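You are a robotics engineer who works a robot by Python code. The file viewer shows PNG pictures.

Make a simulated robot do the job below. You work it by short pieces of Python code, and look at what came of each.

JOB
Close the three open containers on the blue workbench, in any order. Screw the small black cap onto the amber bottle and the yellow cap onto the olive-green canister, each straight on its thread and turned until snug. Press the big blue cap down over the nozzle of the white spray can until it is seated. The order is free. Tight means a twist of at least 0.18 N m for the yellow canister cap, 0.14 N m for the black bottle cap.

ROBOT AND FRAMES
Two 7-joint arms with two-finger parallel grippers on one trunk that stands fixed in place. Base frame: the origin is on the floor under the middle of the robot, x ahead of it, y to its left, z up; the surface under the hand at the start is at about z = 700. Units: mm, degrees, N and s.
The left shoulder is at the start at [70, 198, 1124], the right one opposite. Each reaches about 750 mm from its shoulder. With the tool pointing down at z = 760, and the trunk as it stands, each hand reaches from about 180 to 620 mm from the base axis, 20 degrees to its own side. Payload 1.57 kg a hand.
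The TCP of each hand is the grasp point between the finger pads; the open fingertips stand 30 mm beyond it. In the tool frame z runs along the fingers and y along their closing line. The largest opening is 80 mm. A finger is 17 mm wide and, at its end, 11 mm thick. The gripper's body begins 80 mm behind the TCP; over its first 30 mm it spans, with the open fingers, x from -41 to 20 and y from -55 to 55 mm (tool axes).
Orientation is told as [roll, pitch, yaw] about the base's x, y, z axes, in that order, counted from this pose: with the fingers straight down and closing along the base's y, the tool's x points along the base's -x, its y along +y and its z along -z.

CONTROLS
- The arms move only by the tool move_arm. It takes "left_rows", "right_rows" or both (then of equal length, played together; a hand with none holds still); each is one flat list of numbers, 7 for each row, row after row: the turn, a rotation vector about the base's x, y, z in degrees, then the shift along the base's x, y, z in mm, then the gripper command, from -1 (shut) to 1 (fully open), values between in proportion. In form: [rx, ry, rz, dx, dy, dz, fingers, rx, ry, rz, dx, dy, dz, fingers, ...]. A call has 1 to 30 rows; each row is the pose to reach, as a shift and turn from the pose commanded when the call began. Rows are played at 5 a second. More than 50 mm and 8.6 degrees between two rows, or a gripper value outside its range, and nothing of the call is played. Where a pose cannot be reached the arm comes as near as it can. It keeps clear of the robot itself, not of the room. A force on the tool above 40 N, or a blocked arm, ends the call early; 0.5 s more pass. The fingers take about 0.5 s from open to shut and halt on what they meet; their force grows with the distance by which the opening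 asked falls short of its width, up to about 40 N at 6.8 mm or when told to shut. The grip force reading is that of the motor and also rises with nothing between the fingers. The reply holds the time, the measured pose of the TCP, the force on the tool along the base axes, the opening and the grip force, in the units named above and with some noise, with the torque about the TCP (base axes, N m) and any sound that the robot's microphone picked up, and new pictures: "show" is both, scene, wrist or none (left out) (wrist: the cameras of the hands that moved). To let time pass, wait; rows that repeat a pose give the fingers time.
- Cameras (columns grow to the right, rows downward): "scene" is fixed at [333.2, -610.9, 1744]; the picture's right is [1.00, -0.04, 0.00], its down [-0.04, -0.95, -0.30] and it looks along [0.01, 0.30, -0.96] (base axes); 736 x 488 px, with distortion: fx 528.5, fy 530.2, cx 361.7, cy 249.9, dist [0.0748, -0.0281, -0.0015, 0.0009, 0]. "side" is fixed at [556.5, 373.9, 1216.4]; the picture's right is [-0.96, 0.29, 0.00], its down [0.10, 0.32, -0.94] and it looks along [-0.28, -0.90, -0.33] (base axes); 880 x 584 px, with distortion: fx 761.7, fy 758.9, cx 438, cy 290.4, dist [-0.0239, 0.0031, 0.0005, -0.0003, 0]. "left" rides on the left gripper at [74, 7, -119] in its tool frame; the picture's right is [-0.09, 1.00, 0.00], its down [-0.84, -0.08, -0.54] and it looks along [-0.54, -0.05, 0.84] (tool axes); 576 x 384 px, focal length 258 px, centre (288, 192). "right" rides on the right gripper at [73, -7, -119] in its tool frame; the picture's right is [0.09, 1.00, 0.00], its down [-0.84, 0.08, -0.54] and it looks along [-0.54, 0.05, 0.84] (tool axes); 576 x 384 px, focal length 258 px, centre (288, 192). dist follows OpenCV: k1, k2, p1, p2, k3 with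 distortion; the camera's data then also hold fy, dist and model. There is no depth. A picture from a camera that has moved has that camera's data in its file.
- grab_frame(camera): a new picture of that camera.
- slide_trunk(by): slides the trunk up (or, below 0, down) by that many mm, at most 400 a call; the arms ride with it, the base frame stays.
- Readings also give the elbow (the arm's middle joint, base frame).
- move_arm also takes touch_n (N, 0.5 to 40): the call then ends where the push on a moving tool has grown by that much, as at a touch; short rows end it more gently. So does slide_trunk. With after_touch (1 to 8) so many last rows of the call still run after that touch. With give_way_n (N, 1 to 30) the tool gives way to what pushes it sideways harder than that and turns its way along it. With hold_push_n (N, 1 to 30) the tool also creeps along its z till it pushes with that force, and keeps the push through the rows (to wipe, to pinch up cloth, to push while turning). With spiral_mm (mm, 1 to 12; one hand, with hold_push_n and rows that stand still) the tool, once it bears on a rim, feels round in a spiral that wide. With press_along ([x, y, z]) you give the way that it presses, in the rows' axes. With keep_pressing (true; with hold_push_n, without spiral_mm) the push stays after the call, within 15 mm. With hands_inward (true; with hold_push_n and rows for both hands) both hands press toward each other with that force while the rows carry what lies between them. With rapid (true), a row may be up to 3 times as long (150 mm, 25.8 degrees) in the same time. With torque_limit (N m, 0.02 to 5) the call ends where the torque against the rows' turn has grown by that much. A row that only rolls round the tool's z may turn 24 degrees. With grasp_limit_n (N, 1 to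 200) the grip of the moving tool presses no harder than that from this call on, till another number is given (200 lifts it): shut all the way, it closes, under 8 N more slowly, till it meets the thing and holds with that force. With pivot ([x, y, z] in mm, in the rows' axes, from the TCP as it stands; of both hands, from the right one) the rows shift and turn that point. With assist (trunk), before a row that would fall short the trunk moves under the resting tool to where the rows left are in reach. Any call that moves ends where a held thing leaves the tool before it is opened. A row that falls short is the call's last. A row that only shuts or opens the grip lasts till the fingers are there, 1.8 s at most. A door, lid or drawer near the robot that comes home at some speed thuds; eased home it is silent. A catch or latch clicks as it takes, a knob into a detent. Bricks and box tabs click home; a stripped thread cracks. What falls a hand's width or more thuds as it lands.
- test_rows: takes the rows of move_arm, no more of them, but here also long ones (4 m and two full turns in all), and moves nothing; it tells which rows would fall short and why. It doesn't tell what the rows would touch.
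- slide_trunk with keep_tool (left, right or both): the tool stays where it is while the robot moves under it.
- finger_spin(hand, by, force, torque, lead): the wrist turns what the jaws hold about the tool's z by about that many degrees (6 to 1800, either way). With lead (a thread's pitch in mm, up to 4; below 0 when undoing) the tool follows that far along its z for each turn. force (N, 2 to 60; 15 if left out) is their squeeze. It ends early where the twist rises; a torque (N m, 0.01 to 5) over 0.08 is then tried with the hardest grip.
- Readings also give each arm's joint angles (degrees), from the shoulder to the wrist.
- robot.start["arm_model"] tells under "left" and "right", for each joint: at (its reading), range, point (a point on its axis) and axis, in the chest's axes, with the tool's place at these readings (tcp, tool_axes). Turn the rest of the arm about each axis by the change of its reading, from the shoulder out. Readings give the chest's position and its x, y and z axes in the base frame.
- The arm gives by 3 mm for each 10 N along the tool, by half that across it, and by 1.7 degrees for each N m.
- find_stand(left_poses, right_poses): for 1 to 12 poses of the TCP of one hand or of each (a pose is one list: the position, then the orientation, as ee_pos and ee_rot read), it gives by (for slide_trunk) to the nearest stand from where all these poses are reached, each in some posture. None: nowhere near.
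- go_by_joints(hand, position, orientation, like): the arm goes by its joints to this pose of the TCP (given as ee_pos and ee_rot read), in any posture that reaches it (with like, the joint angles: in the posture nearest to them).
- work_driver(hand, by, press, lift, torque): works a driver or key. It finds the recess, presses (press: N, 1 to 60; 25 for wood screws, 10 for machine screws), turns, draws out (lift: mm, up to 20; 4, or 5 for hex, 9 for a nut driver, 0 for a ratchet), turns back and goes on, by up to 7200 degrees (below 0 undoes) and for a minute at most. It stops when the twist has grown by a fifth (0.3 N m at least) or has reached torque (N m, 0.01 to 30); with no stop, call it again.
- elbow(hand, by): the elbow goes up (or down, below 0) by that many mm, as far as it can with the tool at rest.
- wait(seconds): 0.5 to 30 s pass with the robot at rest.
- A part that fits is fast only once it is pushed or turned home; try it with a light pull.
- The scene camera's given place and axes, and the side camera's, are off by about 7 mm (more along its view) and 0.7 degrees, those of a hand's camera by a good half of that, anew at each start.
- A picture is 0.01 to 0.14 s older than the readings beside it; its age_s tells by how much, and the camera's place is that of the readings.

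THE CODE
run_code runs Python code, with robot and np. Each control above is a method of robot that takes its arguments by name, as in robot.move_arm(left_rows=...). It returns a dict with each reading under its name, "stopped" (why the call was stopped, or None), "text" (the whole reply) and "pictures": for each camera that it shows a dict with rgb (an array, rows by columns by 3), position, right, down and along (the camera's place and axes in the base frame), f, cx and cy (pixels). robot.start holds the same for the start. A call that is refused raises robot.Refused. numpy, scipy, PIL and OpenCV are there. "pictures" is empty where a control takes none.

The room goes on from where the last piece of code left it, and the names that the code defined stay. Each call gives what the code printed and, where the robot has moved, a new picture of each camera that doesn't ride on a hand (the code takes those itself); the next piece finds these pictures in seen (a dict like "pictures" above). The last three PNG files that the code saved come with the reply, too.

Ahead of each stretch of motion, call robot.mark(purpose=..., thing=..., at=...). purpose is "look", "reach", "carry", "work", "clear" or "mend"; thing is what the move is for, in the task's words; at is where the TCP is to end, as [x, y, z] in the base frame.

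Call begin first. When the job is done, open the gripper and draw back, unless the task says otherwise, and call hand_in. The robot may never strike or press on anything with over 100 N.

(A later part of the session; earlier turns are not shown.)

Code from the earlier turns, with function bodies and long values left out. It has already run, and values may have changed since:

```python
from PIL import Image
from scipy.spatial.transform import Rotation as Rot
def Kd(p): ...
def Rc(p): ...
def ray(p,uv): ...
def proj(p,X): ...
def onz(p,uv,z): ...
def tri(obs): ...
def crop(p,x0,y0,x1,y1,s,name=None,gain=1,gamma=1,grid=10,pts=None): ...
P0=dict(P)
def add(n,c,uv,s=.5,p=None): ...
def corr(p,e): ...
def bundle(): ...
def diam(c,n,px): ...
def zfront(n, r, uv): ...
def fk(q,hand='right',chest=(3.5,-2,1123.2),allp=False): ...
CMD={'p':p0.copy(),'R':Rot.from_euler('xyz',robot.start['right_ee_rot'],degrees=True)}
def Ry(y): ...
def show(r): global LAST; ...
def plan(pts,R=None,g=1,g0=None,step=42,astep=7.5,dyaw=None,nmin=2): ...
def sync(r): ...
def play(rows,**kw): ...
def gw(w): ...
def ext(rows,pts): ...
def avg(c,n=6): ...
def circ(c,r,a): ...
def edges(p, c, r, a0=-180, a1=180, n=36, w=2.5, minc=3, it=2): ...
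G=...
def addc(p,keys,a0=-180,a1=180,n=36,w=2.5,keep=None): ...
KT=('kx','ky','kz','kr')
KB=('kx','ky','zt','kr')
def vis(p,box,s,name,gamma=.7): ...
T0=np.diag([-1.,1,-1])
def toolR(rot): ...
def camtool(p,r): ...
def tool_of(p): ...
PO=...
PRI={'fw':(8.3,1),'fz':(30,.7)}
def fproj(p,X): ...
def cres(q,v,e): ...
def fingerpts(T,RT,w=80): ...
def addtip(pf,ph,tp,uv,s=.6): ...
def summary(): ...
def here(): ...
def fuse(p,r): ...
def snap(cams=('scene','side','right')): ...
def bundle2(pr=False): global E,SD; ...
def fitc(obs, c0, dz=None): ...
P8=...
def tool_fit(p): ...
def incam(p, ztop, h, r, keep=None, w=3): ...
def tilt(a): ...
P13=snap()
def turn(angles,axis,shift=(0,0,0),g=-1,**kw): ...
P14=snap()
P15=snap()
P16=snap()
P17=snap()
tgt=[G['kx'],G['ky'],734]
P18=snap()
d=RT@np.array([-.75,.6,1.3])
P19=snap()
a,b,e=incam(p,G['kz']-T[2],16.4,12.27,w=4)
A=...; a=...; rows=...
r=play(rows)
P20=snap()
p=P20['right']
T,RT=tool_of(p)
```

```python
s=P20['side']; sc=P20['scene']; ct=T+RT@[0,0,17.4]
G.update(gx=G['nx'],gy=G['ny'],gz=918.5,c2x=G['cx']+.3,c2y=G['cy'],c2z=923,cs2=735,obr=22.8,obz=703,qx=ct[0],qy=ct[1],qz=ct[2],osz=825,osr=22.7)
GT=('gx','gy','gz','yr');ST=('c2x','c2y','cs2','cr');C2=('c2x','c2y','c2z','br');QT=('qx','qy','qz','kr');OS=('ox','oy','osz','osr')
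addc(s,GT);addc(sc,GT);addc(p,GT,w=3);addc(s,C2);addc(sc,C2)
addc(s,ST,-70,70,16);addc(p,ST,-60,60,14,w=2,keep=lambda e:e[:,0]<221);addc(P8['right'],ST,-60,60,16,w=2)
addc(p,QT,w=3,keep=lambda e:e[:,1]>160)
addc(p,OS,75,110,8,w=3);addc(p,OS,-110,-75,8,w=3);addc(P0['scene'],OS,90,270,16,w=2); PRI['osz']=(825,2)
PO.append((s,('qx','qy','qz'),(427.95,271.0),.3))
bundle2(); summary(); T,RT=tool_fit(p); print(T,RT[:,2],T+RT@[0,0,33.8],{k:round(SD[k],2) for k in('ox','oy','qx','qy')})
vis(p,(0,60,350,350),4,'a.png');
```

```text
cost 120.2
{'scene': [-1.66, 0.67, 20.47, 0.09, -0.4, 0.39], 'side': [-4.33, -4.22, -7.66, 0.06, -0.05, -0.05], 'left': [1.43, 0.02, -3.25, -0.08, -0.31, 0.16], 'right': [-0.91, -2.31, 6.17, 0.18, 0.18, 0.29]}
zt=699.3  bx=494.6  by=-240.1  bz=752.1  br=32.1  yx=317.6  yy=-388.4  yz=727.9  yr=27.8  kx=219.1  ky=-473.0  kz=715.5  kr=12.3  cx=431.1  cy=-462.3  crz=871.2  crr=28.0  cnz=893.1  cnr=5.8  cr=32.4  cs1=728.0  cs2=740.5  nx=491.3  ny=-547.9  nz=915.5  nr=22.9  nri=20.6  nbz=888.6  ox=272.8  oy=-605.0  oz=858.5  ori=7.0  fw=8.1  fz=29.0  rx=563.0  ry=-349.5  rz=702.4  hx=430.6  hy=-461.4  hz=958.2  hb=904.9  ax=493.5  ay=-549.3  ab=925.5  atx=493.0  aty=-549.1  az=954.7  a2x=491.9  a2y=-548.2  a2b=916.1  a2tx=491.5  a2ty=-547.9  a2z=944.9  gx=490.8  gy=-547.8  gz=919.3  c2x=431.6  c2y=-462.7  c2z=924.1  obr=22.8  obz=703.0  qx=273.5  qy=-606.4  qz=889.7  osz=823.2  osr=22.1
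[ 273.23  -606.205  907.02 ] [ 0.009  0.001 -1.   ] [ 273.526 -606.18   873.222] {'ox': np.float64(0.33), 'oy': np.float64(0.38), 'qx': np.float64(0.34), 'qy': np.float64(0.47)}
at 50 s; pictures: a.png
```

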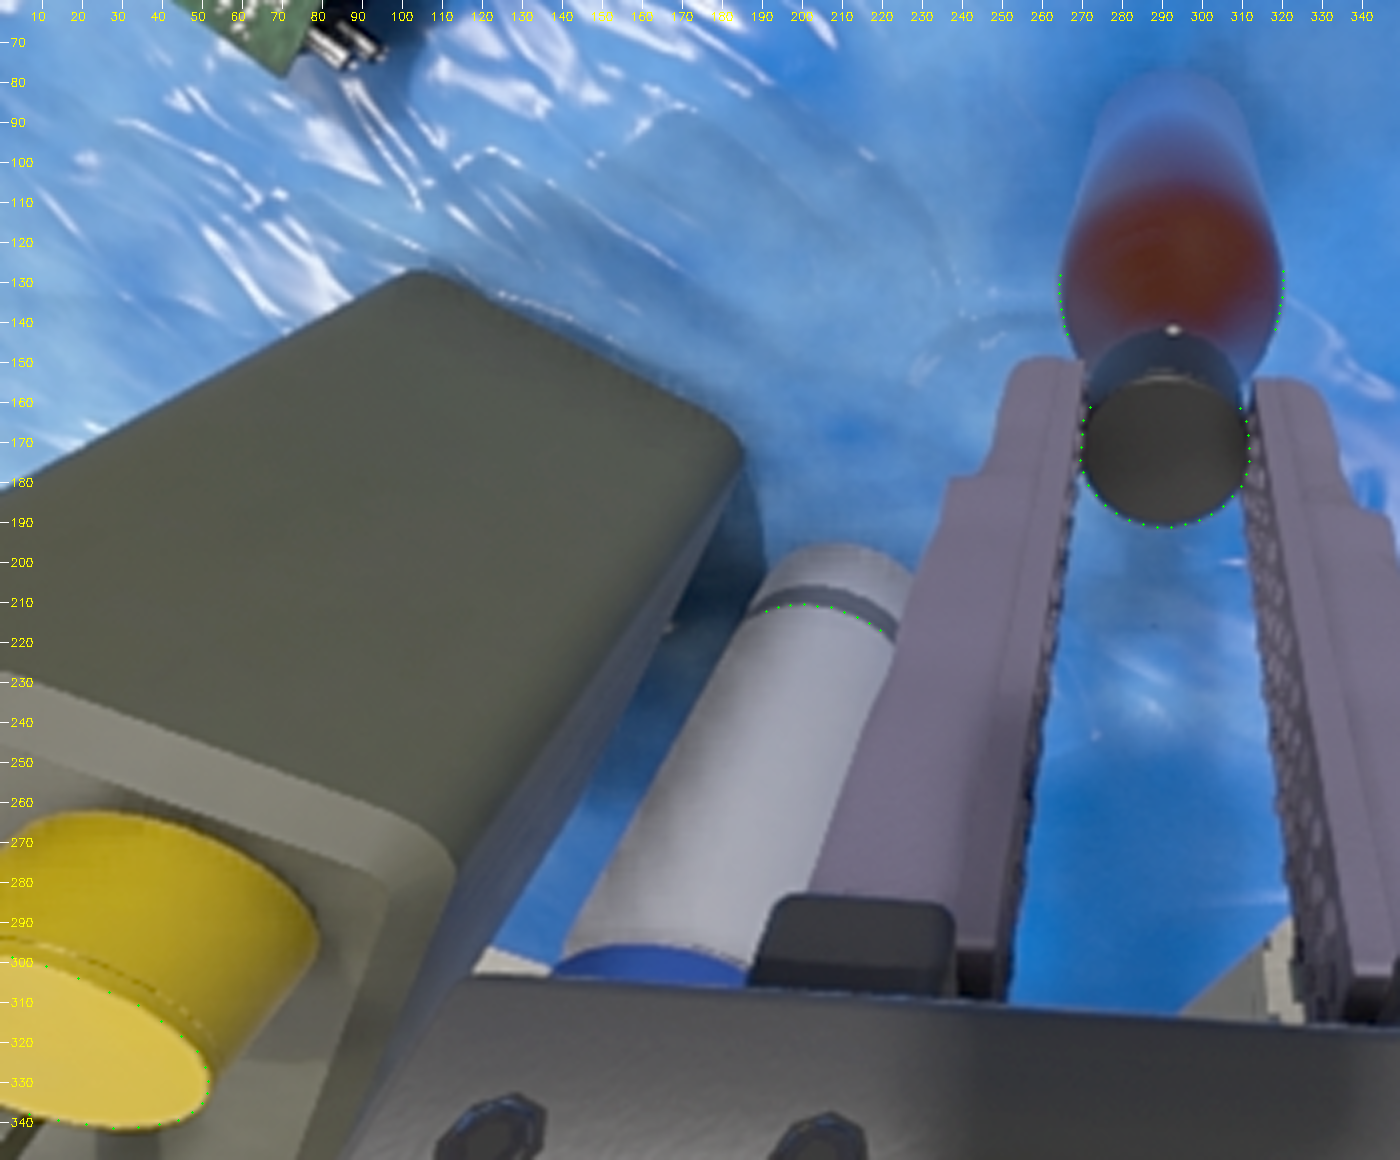

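```python
rows=[]
for z in [2,5,8,10,12,13.5,15,16.5,18,20,22,24,26,27.5,29,30.5,32]: rows+=[0,.5,0,-.55,1.35,-z,-1]
r=play([float(x) for x in rows],touch_n=3)
P21=snap(); p=P21['right']; T,RT=tool_of(p); print(T,RT[:,2])
crop(P21['side'],390,240,470,330,10,'b.png',gamma=.6);crop(p,230,60,350,200,8,'c.png',gamma=.6);
```

```text
clock: 52.9
right_ee_pos: [273.4, -605.6, 882.9]
right_ee_rot: [0.2, 0.0, 72.0]
right_ft_force: [-0.4, -0.5, 0.4]
right_moment: [-0.01, -0.03, 0.01]
right_gripper_width: 23.4
right_gripper_force: 40.3
right_joint angles: [71.5, 22.4, 78.7, 67.0, -66.7, -99.5, -157.6]
right_elbow: [281.6, -320.6, 1057.8]
right joints allow a turn about the tool's z of: [330.0, -20.0]
chest position: [3.6, -2.0, 1121.6]
stopped in row 14 (right hand): the force on the tool changed by as much as was asked; the commanded pose now lies on the row's line, as far along as the tool got
[ 273.174 -604.383  882.451] [-0.001  0.001 -1.   ]
at 53 s; pictures: scene, side, b.png, c.png
```

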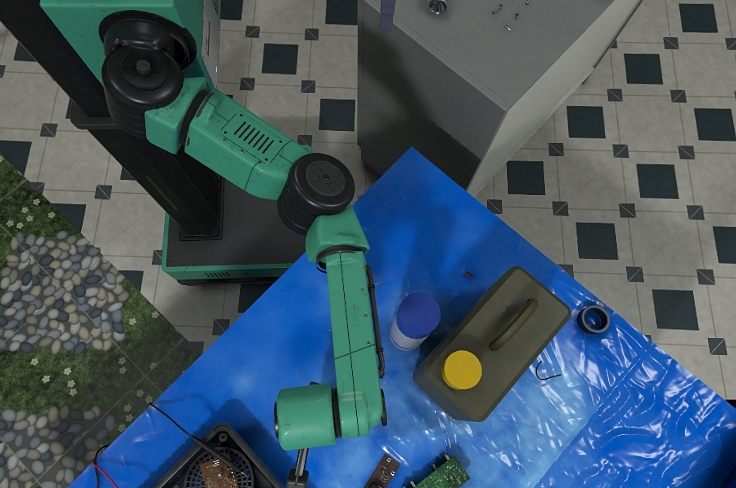

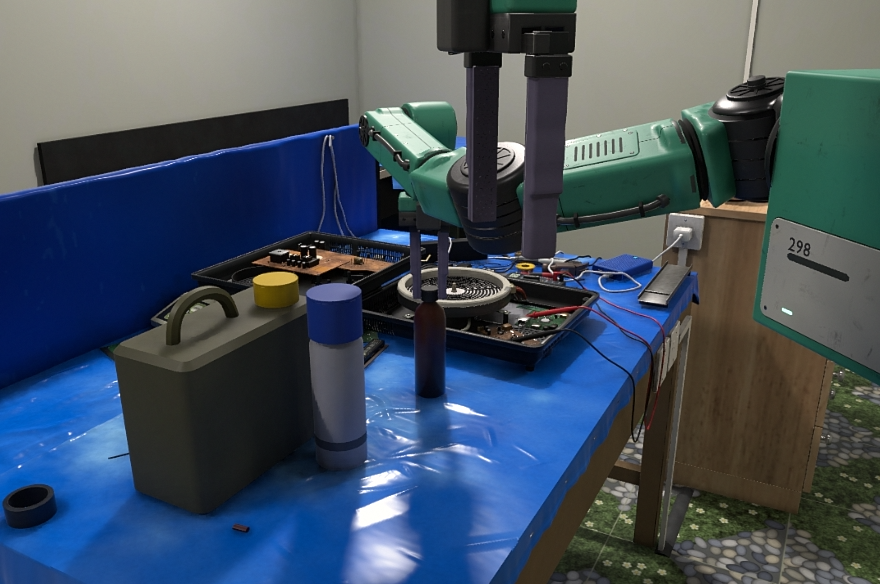

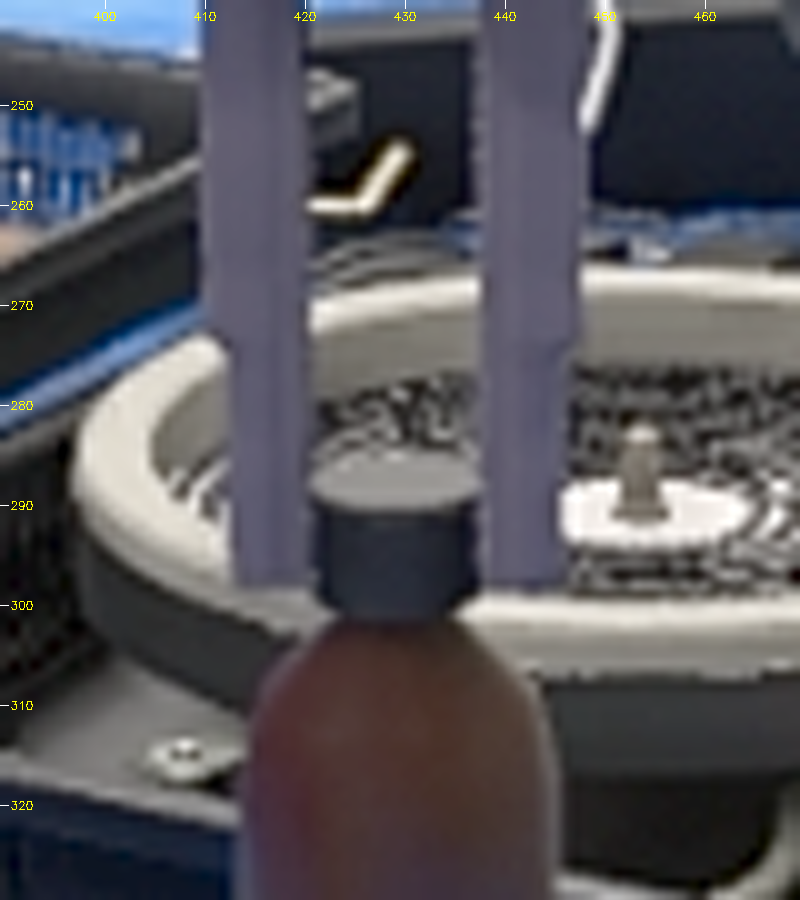

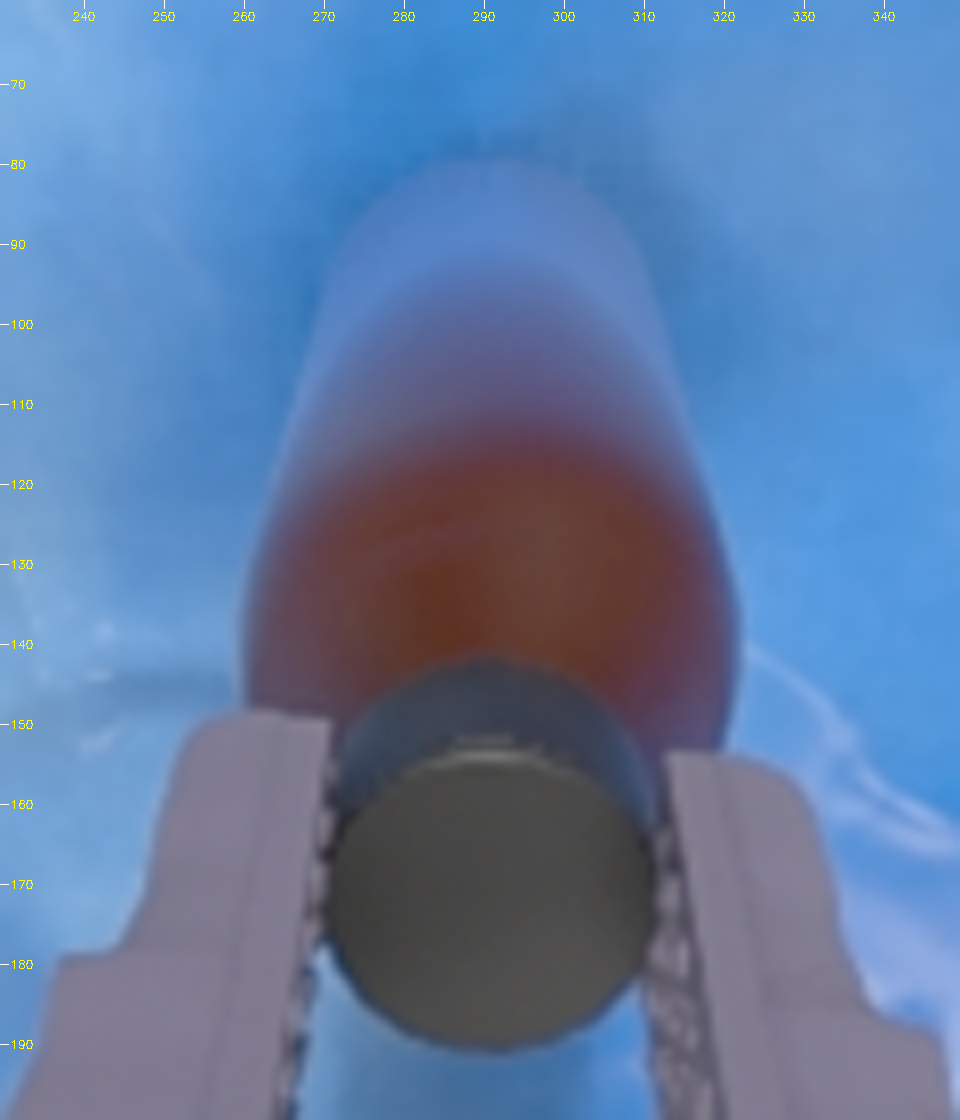

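```python
robot.mark(purpose='work',thing='small black cap',at=[G['ox'],G['oy'],879])
ub=np.array([G['ox'],G['oy']]); ub/=np.linalg.norm(ub)
rows=[]
for i,a in enumerate([0,1,4,12,24]+list(range(39,220,15))+[228]): rows+=[0,0,-a,*(ub*1.1*min(1,(i+1)/3)),0,-1]
r=play([float(x) for x in rows],hold_push_n=12,torque_limit=.12)
P22=snap(); p=P22['right']; T,RT=tool_of(p); print(T,RT[:,2])
Image.fromarray(np.hstack([crop(D['side'],395,260,465,410,7,gamma=.6) for D in(P21,P22)])).save('a.png');crop(p,230,60,350,200,8,'c.png',gamma=.6);
```

```text
clock: 57.2
right_ee_pos: [273.1, -605.2, 879.5]
right_ee_rot: [0.1, -0.1, -155.8]
right_ft_force: [-1.8, 0.0, 10.0]
right_moment: [0.16, 0.12, 0.0]
right_gripper_width: 23.4
right_gripper_force: 40.2
right_joint angles: [77.9, 22.3, 85.4, 65.5, -75.9, -93.5, 68.9]
right_elbow: [286.8, -319.1, 1079.8]
right joints allow a turn about the tool's z of: [100.0, -250.0]
chest position: [1.2, -0.4, 1123.1]
[ 272.586 -604.508  879.756] [-0.001 -0.002 -1.   ]
at 57 s; pictures: scene, side, a.png, c.png
```

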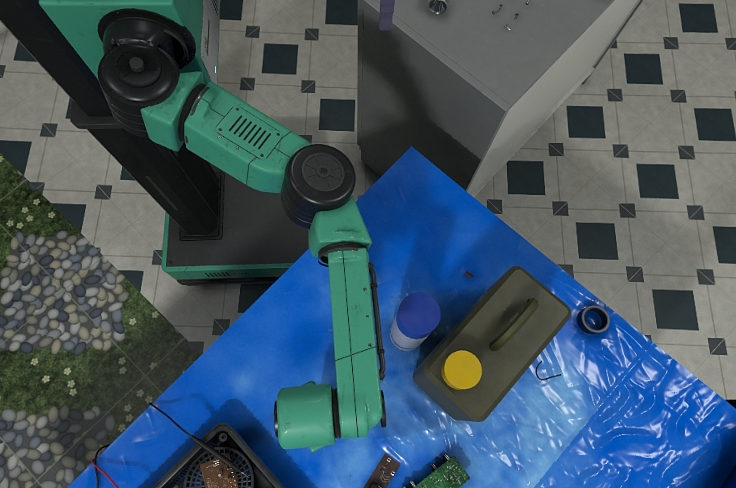

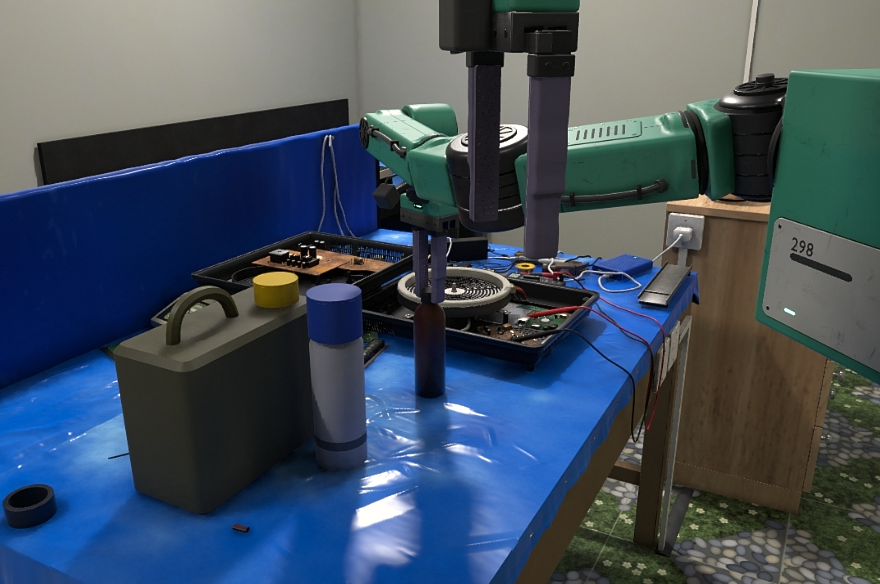

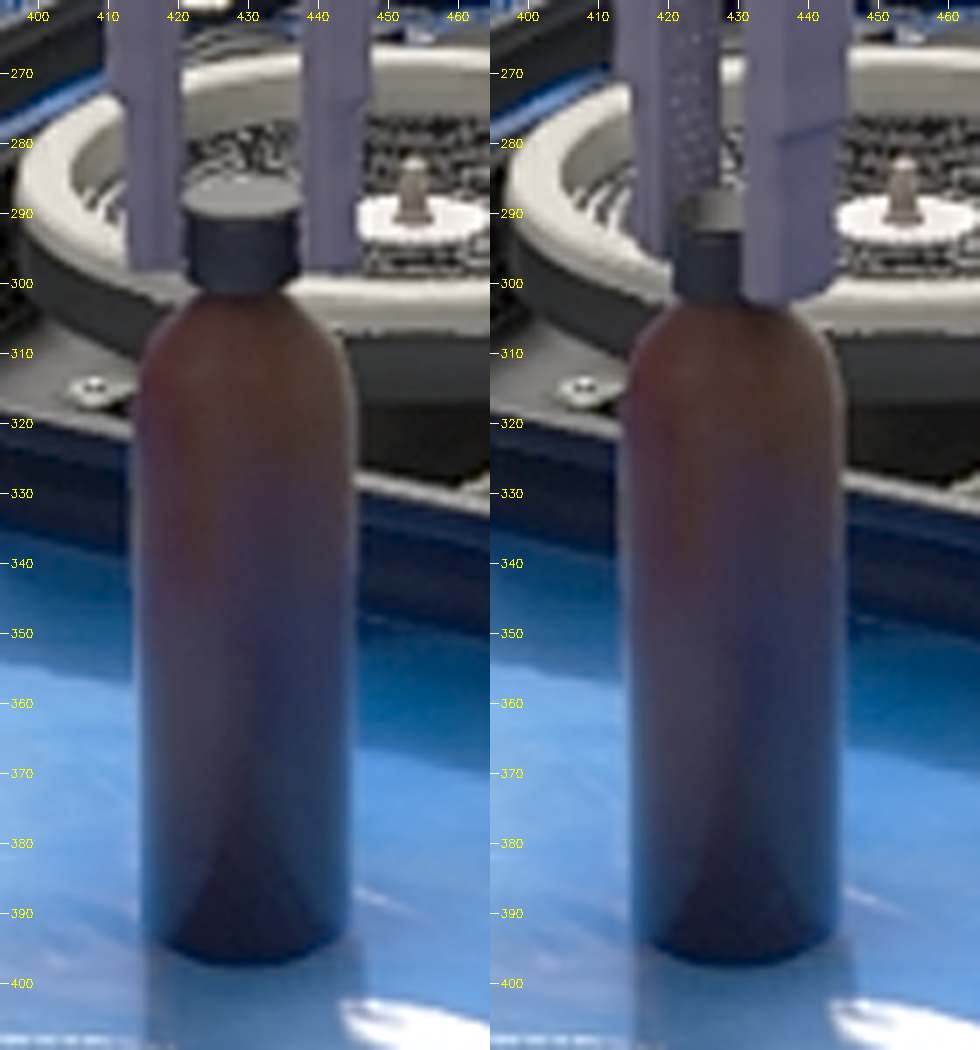

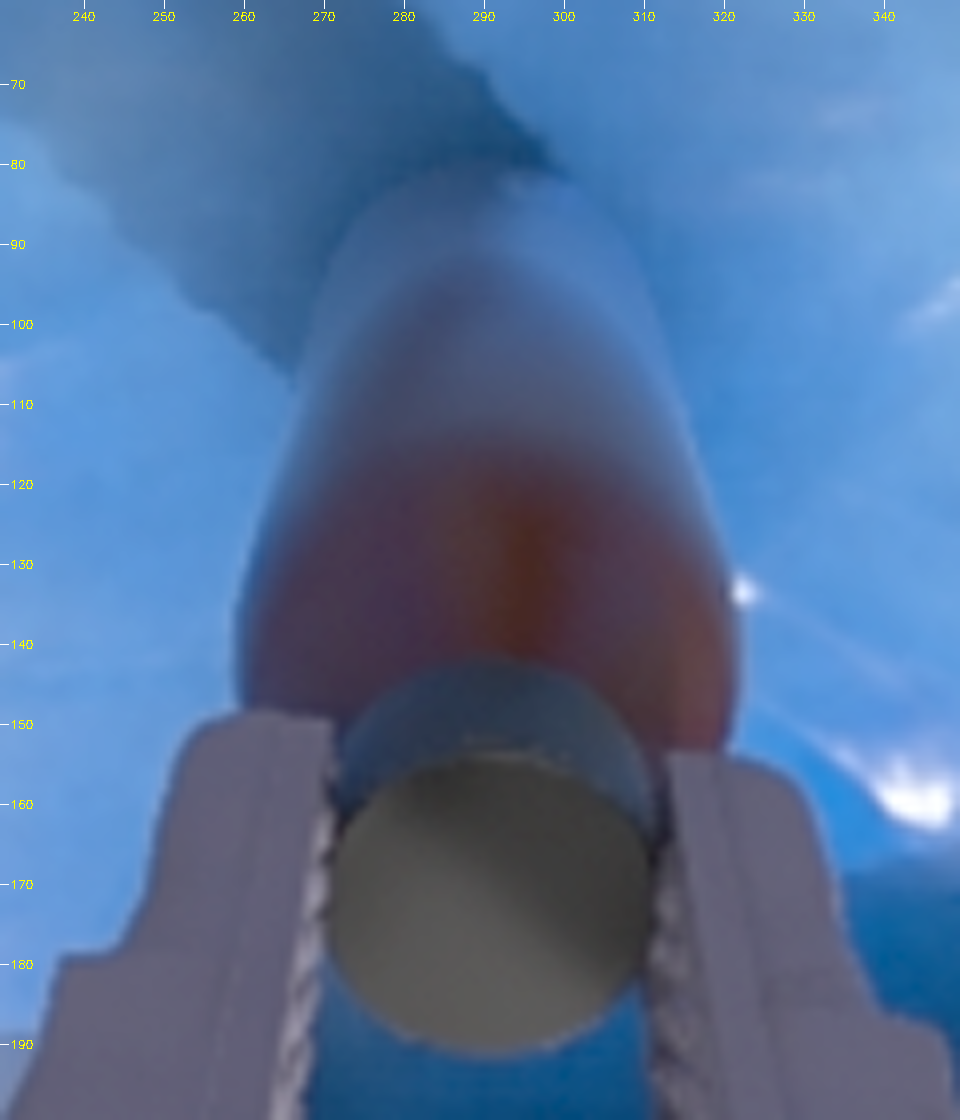

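```python
rows=[]
for i,a in enumerate([0,0,1]+list(np.arange(1,28)*3+1)): rows+=[0,0,-a,0,-.9*min(1,(i+1)/3),0,-1]
r=play([float(x) for x in rows],hold_push_n=25,torque_limit=.22)
P23=snap(); p=P23['right']; T,RT=tool_of(p); print(T,RT[:,2])
Image.fromarray(np.hstack([crop(D['side'],395,260,465,410,7,gamma=.6) for D in(P22,P23)])).save('a.png');crop(p,230,60,350,200,8,'c.png',gamma=.6);
```

```text
clock: 65.7
right_ee_pos: [272.1, -604.4, 879.4]
right_ee_rot: [0.5, 0.4, 122.4]
right_ft_force: [-1.5, 0.4, 26.0]
right_moment: [0.15, -0.1, 0.19]
right_gripper_width: 23.4
right_gripper_force: 40.1
right_joint angles: [79.0, 22.4, 86.9, 64.9, -77.9, -92.0, 150.8]
right_elbow: [286.2, -320.8, 1083.8]
right joints allow a turn about the tool's z of: [20.0, -340.0]
chest position: [1.3, 3.0, 1122.7]
[ 271.616 -604.426  879.347] [-0.003 -0.01  -1.   ]
at 66 s; pictures: scene, side, a.png, c.png
```

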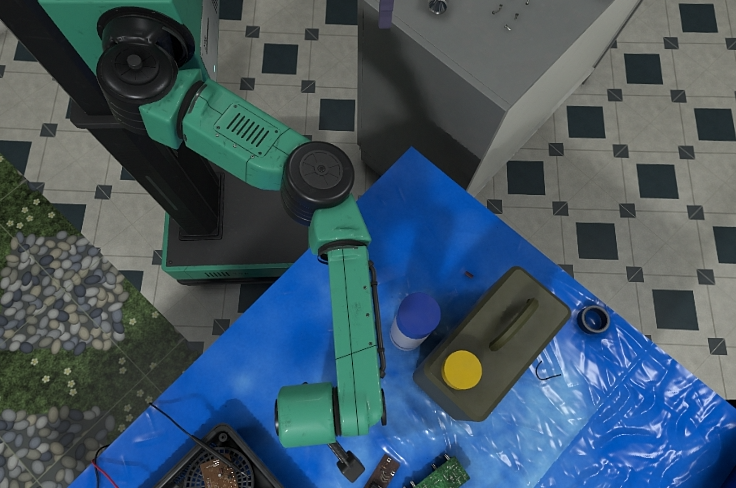

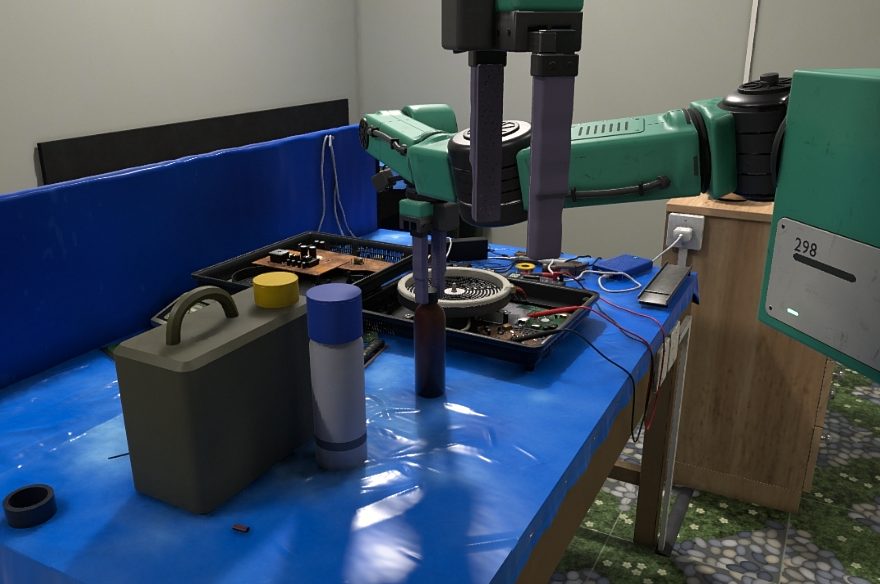

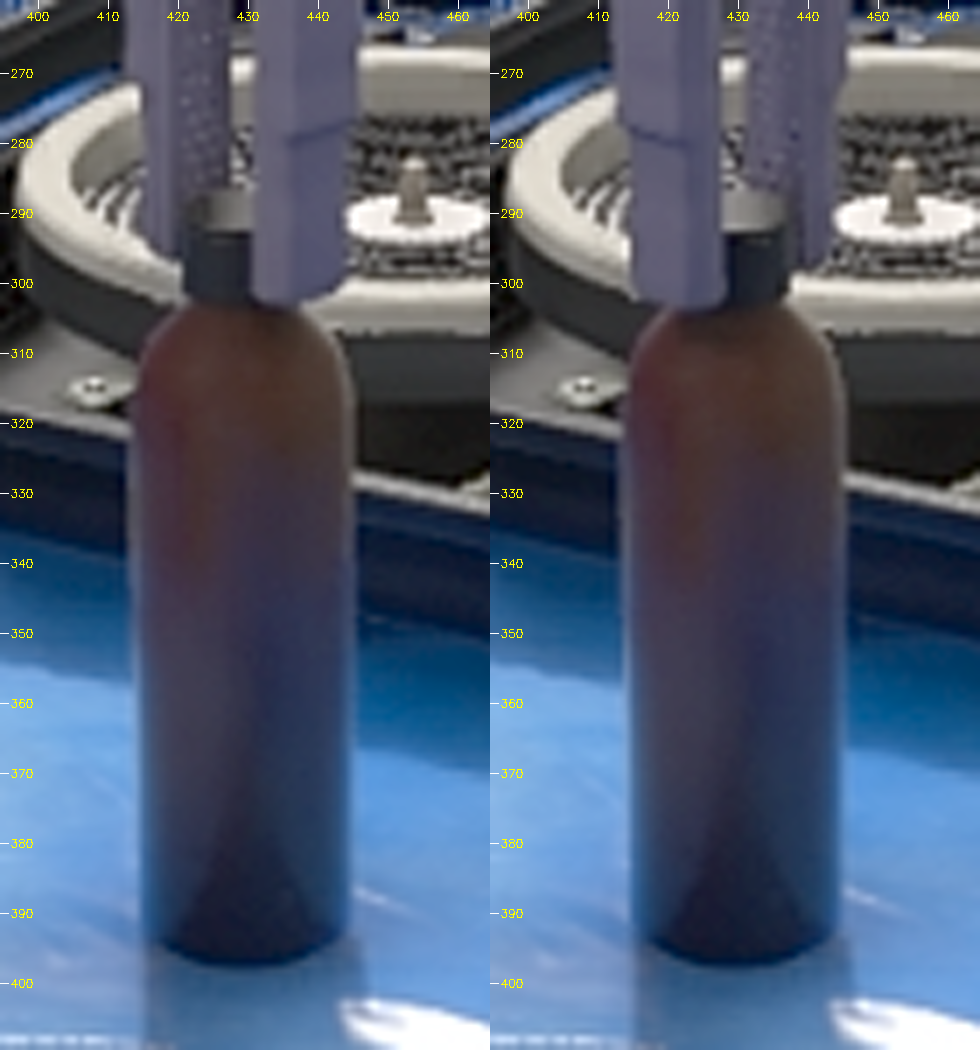

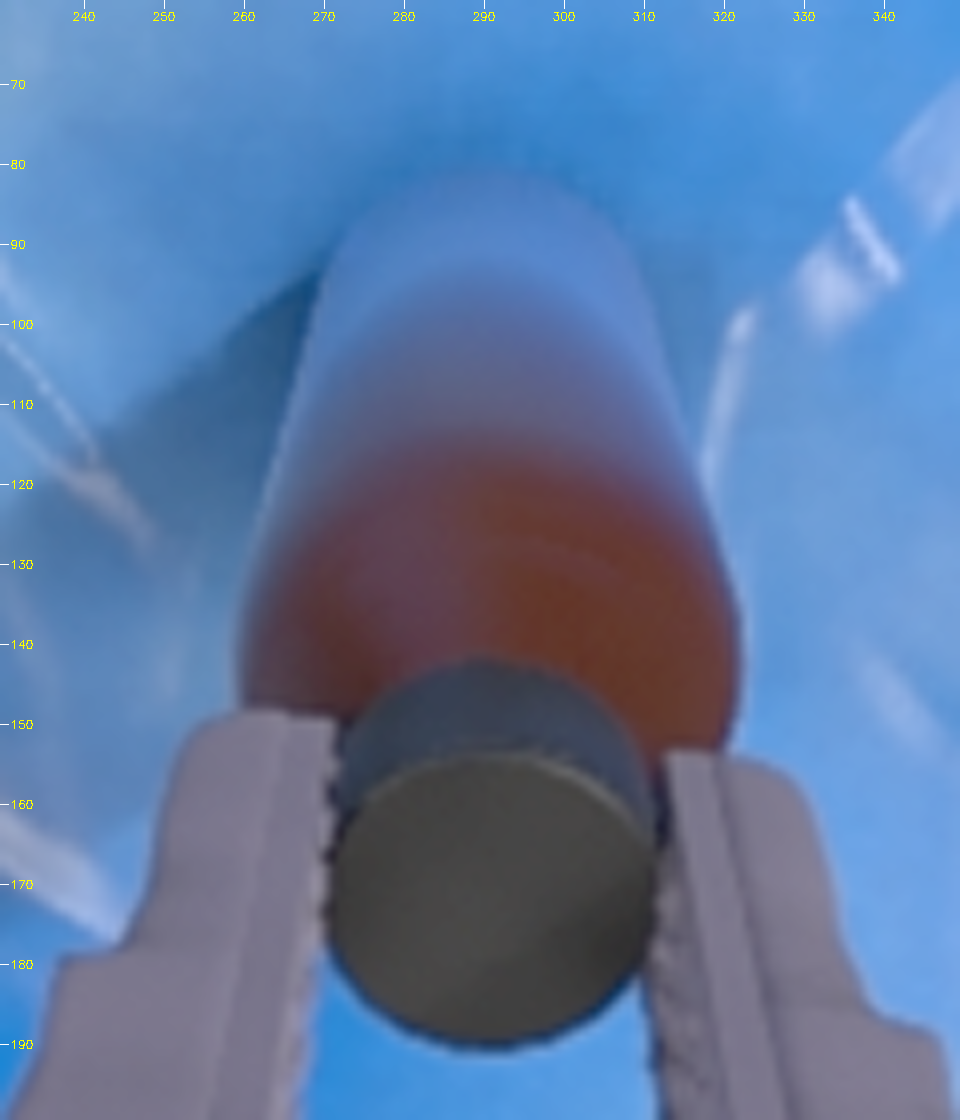

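```python
r=robot.wait(seconds=.5); show(r)
def vedge(p,x0,x1,y0,y1):
    g=p['rgb'][y0:y1,x0:x1].astype(float).mean((1,2)); print(g.round(0)); d=np.maximum(0,-np.diff(g)); i=d.argmax(); k=np.arange(max(0,i-1),min(len(d),i+2))
    return y0+.5+(d[k]*k).sum()/d[k].sum()
for D in (P21,P22,P23): print(vedge(D['side'],428,430,286,297))
for D in (P13,P14,P15,P16,P17): print(vedge(D['side'],271,277,278,290))
```

```text
clock: 66.2
right_ee_pos: [272.0, -604.2, 879.4]
right_ee_rot: [0.4, 0.4, 122.2]
right_ft_force: [-0.7, 0.8, 25.9]
right_mean force: [-0.1, 1.26, 25.98]
right_moment: [0.16, -0.07, 0.07]
right_gripper_width: 23.4
right_gripper_force: 40.5
right_joint angles: [79.0, 22.3, 86.9, 65.0, -77.9, -91.9, 151.0]
right_elbow: [286.1, -318.8, 1084.4]
chest position: [1.4, 3.2, 1122.7]
[109. 107. 108. 112.  86.  23.  20.  16.  16.  16.  16.]
290.23588342440803
[50. 60. 67. 68. 69. 72. 65.  9. 13. 11. 12.]
292.40106951871655
[ 46.  84.  92.  91.  91.  93. 101.  21.  13.  15.  15.]
292.5948766603416
[146. 144. 139. 132. 133.  48.  37.  40.  39.  39.  39.  38.]
282.6156304474143
[144. 147. 147. 148. 150. 154. 157. 132.  60.  52.  55.  54.]
285.331045406547
[150. 151. 147. 148. 150. 150. 154. 123.  56.  53.  55.  55.]
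285.2316538882804
[150. 151. 147. 149. 150. 151. 154. 125.  56.  52.  64.  54.]
285.25040783034257
[161. 160. 159. 159. 159. 160. 166. 131.  56.  52.  55.  55.]
285.22162426614483
at 66 s; pictures: scene, side
```

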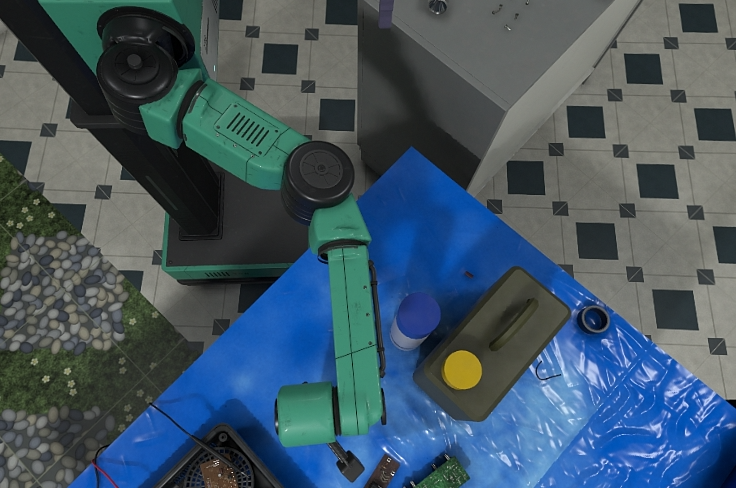

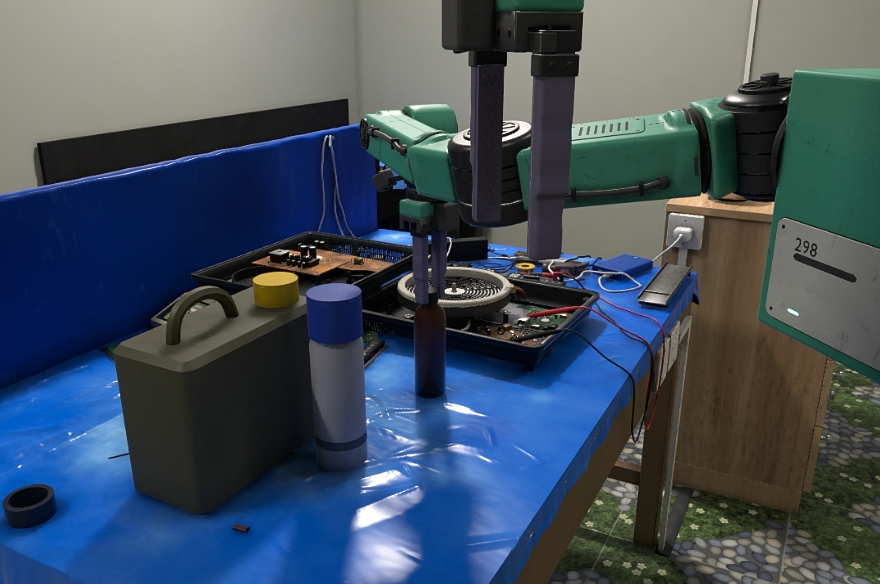

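```python
rows=[]
for i,a in enumerate([0,0,1,3,5,7,9,11]): rows+=[0,0,-a,.1,-.2,0,-1]
r=play([float(x) for x in rows],hold_push_n=30,torque_limit=.15)
P24=snap(); p=P24['right']; T,RT=tool_of(p); print(T,RT[:,2]); print(vedge(P24['side'],428,430,286,297))
Image.fromarray(np.hstack([crop(D['side'],395,260,465,410,7,gamma=.6) for D in(P21,P24)])).save('a.png');crop(p,230,60,350,200,8,'c.png',gamma=.6);
```

```text
clock: 68.9
right_ee_pos: [272.3, -604.4, 879.3]
right_ee_rot: [0.3, 0.3, 111.5]
right_ft_force: [-0.4, -0.2, 30.1]
right_moment: [0.08, -0.03, 0.21]
right_gripper_width: 23.4
right_gripper_force: 39.8
right_joint angles: [79.1, 22.6, 87.1, 64.4, -78.1, -91.8, 162.0]
right_elbow: [283.8, -321.8, 1082.9]
right joints allow a turn about the tool's z of: [10.0, -350.0]
chest position: [-0.7, 3.9, 1122.8]
[ 272.277 -604.091  879.4  ] [-0.003 -0.007 -1.   ]
[ 53. 105. 110. 107. 108. 110. 122.  16.   5.   9.   9.]
292.59090909090907
at 69 s; pictures: scene, side, a.png, c.png
```

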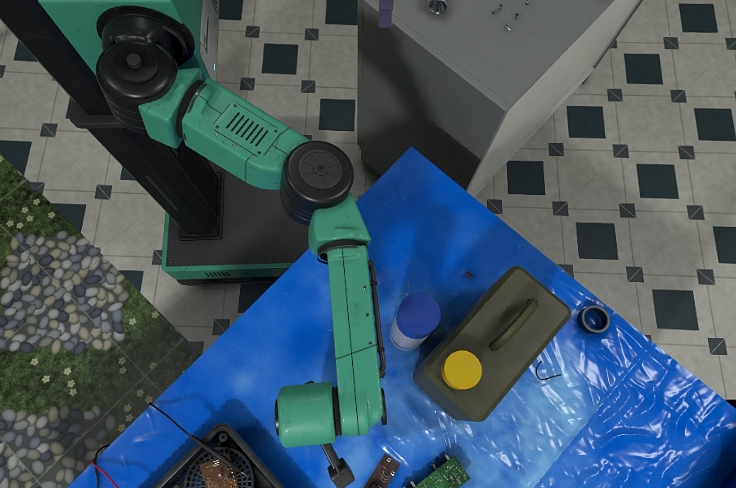

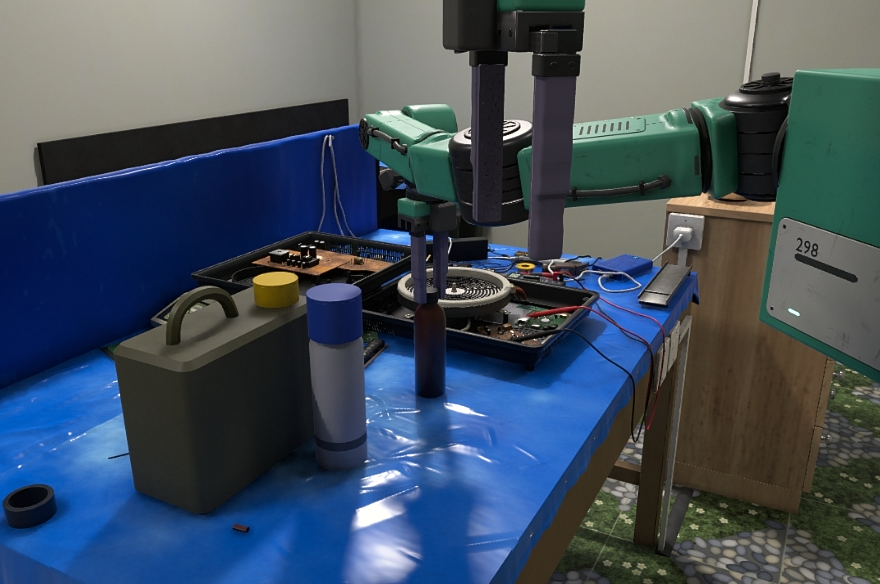

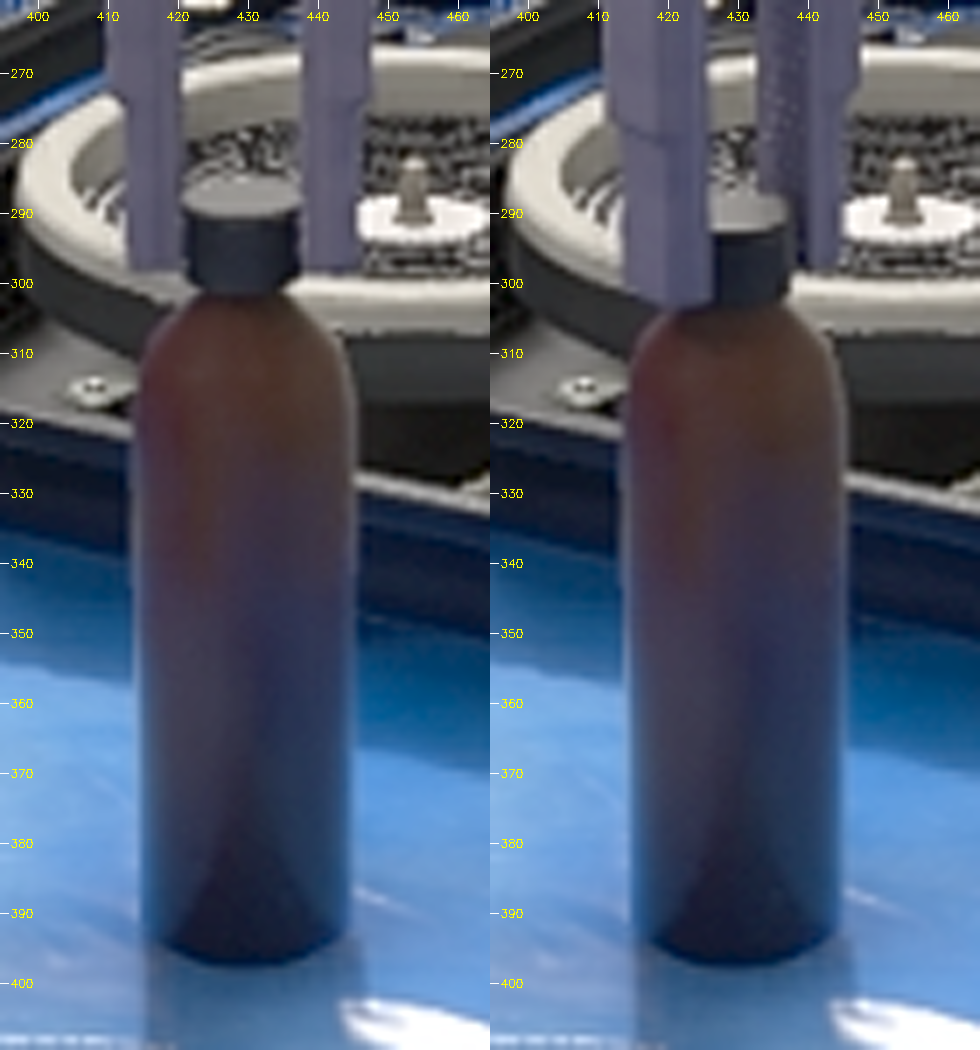

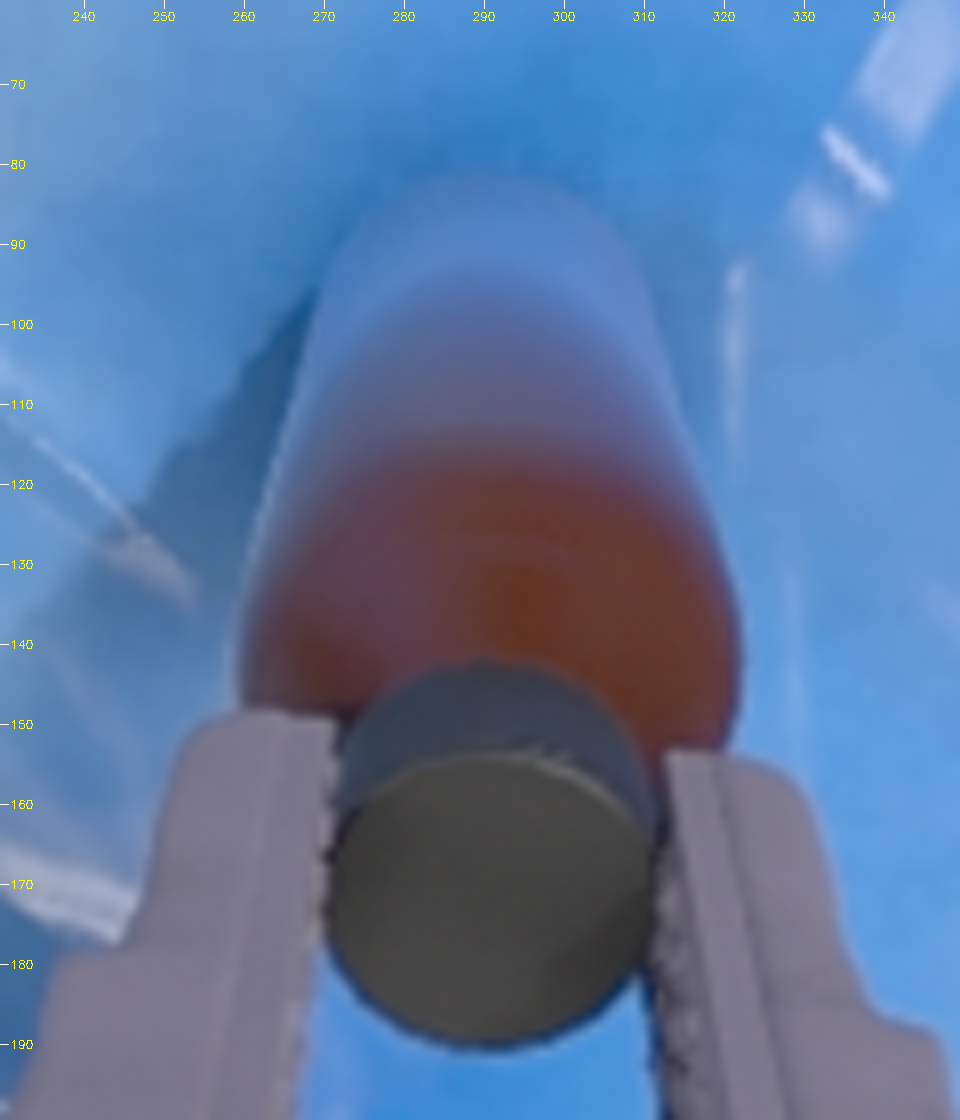

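```python
robot.mark(purpose='clear',thing='small black cap',at=[G['ox'],G['oy'],880])
rows=[]
for f in (.2,.5,.8,1): rows+=[0,0,0,-.3*f,2.0*f,16*f,-1]
r=play([float(x) for x in rows])
P25=snap(); p=P25['right']; T,RT=tool_of(p); print(T,RT[:,2]); print(vedge(P25['side'],428,430,286,297))
```

```text
clock: 70.6
right_ee_pos: [274.6, -604.5, 880.4]
right_ee_rot: [0.2, -0.2, 111.1]
right_ft_force: [-0.7, -0.3, -1.1]
right_moment: [0.02, 0.0, -0.03]
right_gripper_width: 23.4
right_gripper_force: 39.6
right_joint angles: [79.7, 21.7, 86.5, 66.2, -78.3, -92.8, 161.6]
right_elbow: [288.9, -318.6, 1085.1]
right joints allow a turn about the tool's z of: [10.0, -340.0]
chest position: [2.5, -1.8, 1122.6]
[ 273.675 -604.296  880.392] [-0.004  0.001 -1.   ]
[ 92. 104. 104. 104. 107. 107.  16.   5.   9.   9.   9.]
291.6045751633987
at 71 s; pictures: scene, side
```

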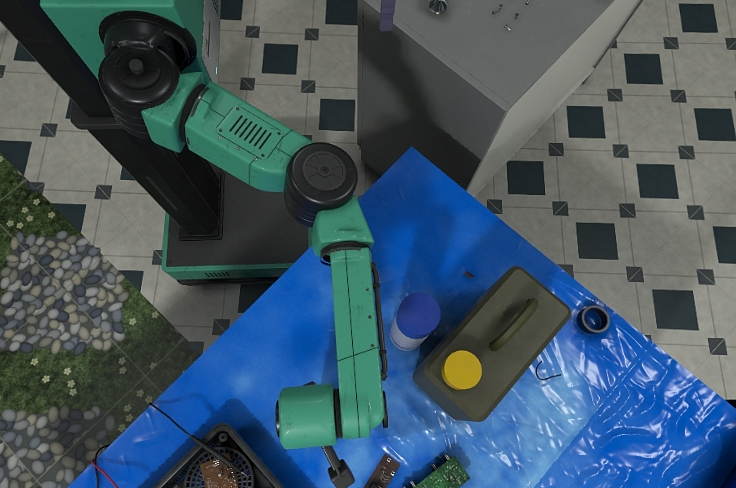

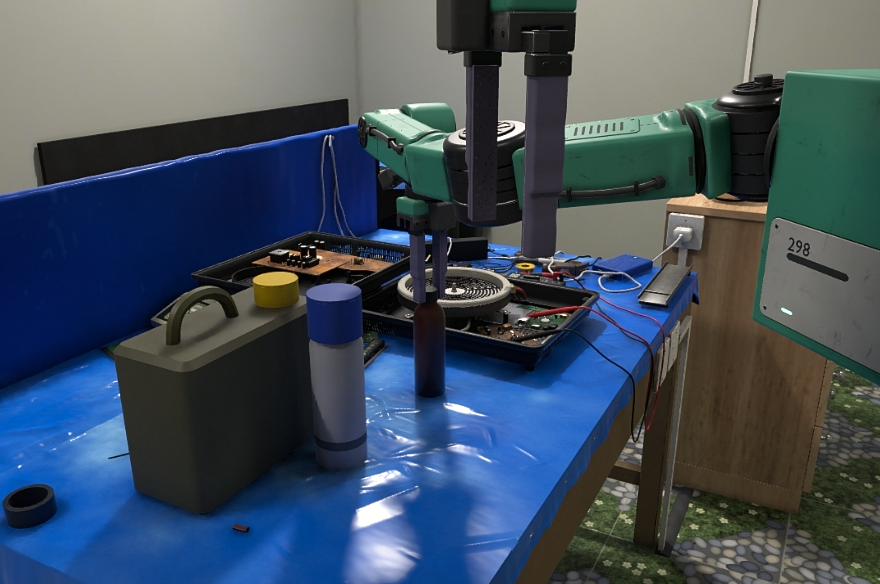

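```python
robot.mark(purpose='carry',thing='amber bottle',at=[G['ox'],G['oy'],879.3])
rows=[]
for a,z in [(7,0),(22,0),(38,0),(50,0),(55,-.7),(55,-2.2)]: rows+=[0,0,a,0,0,z,-1]
r=play([float(x) for x in rows])
P26=snap(); p=P26['right']; T,RT=tool_of(p); print(T,RT[:,2]); print(vedge(P26['side'],422,424,286,297))
Image.fromarray(np.hstack([crop(D['side'],395,260,465,410,7,gamma=.6) for D in(P24,P25,P26)])).save('a.png')
```

```text
clock: 72.0
right_ee_pos: [274.0, -604.9, 879.3]
right_ee_rot: [-0.1, 0.3, 166.0]
right_ft_force: [0.0, -0.2, 0.2]
right_moment: [-0.01, -0.03, -0.01]
right_gripper_width: 23.4
right_gripper_force: 40.0
right_joint angles: [77.6, 21.7, 84.9, 66.7, -75.2, -94.1, 106.8]
right_elbow: [287.6, -315.2, 1079.2]
right joints allow a turn about the tool's z of: [60.0, -290.0]
chest position: [2.3, -1.3, 1122.6]
[ 273.598 -604.086  879.644] [ 0.006 -0.    -1.   ]
[58. 75. 70. 78. 79. 80. 51. 40. 37. 37. 36.]
291.76271186440675
at 72 s; pictures: scene, side, a.png
```

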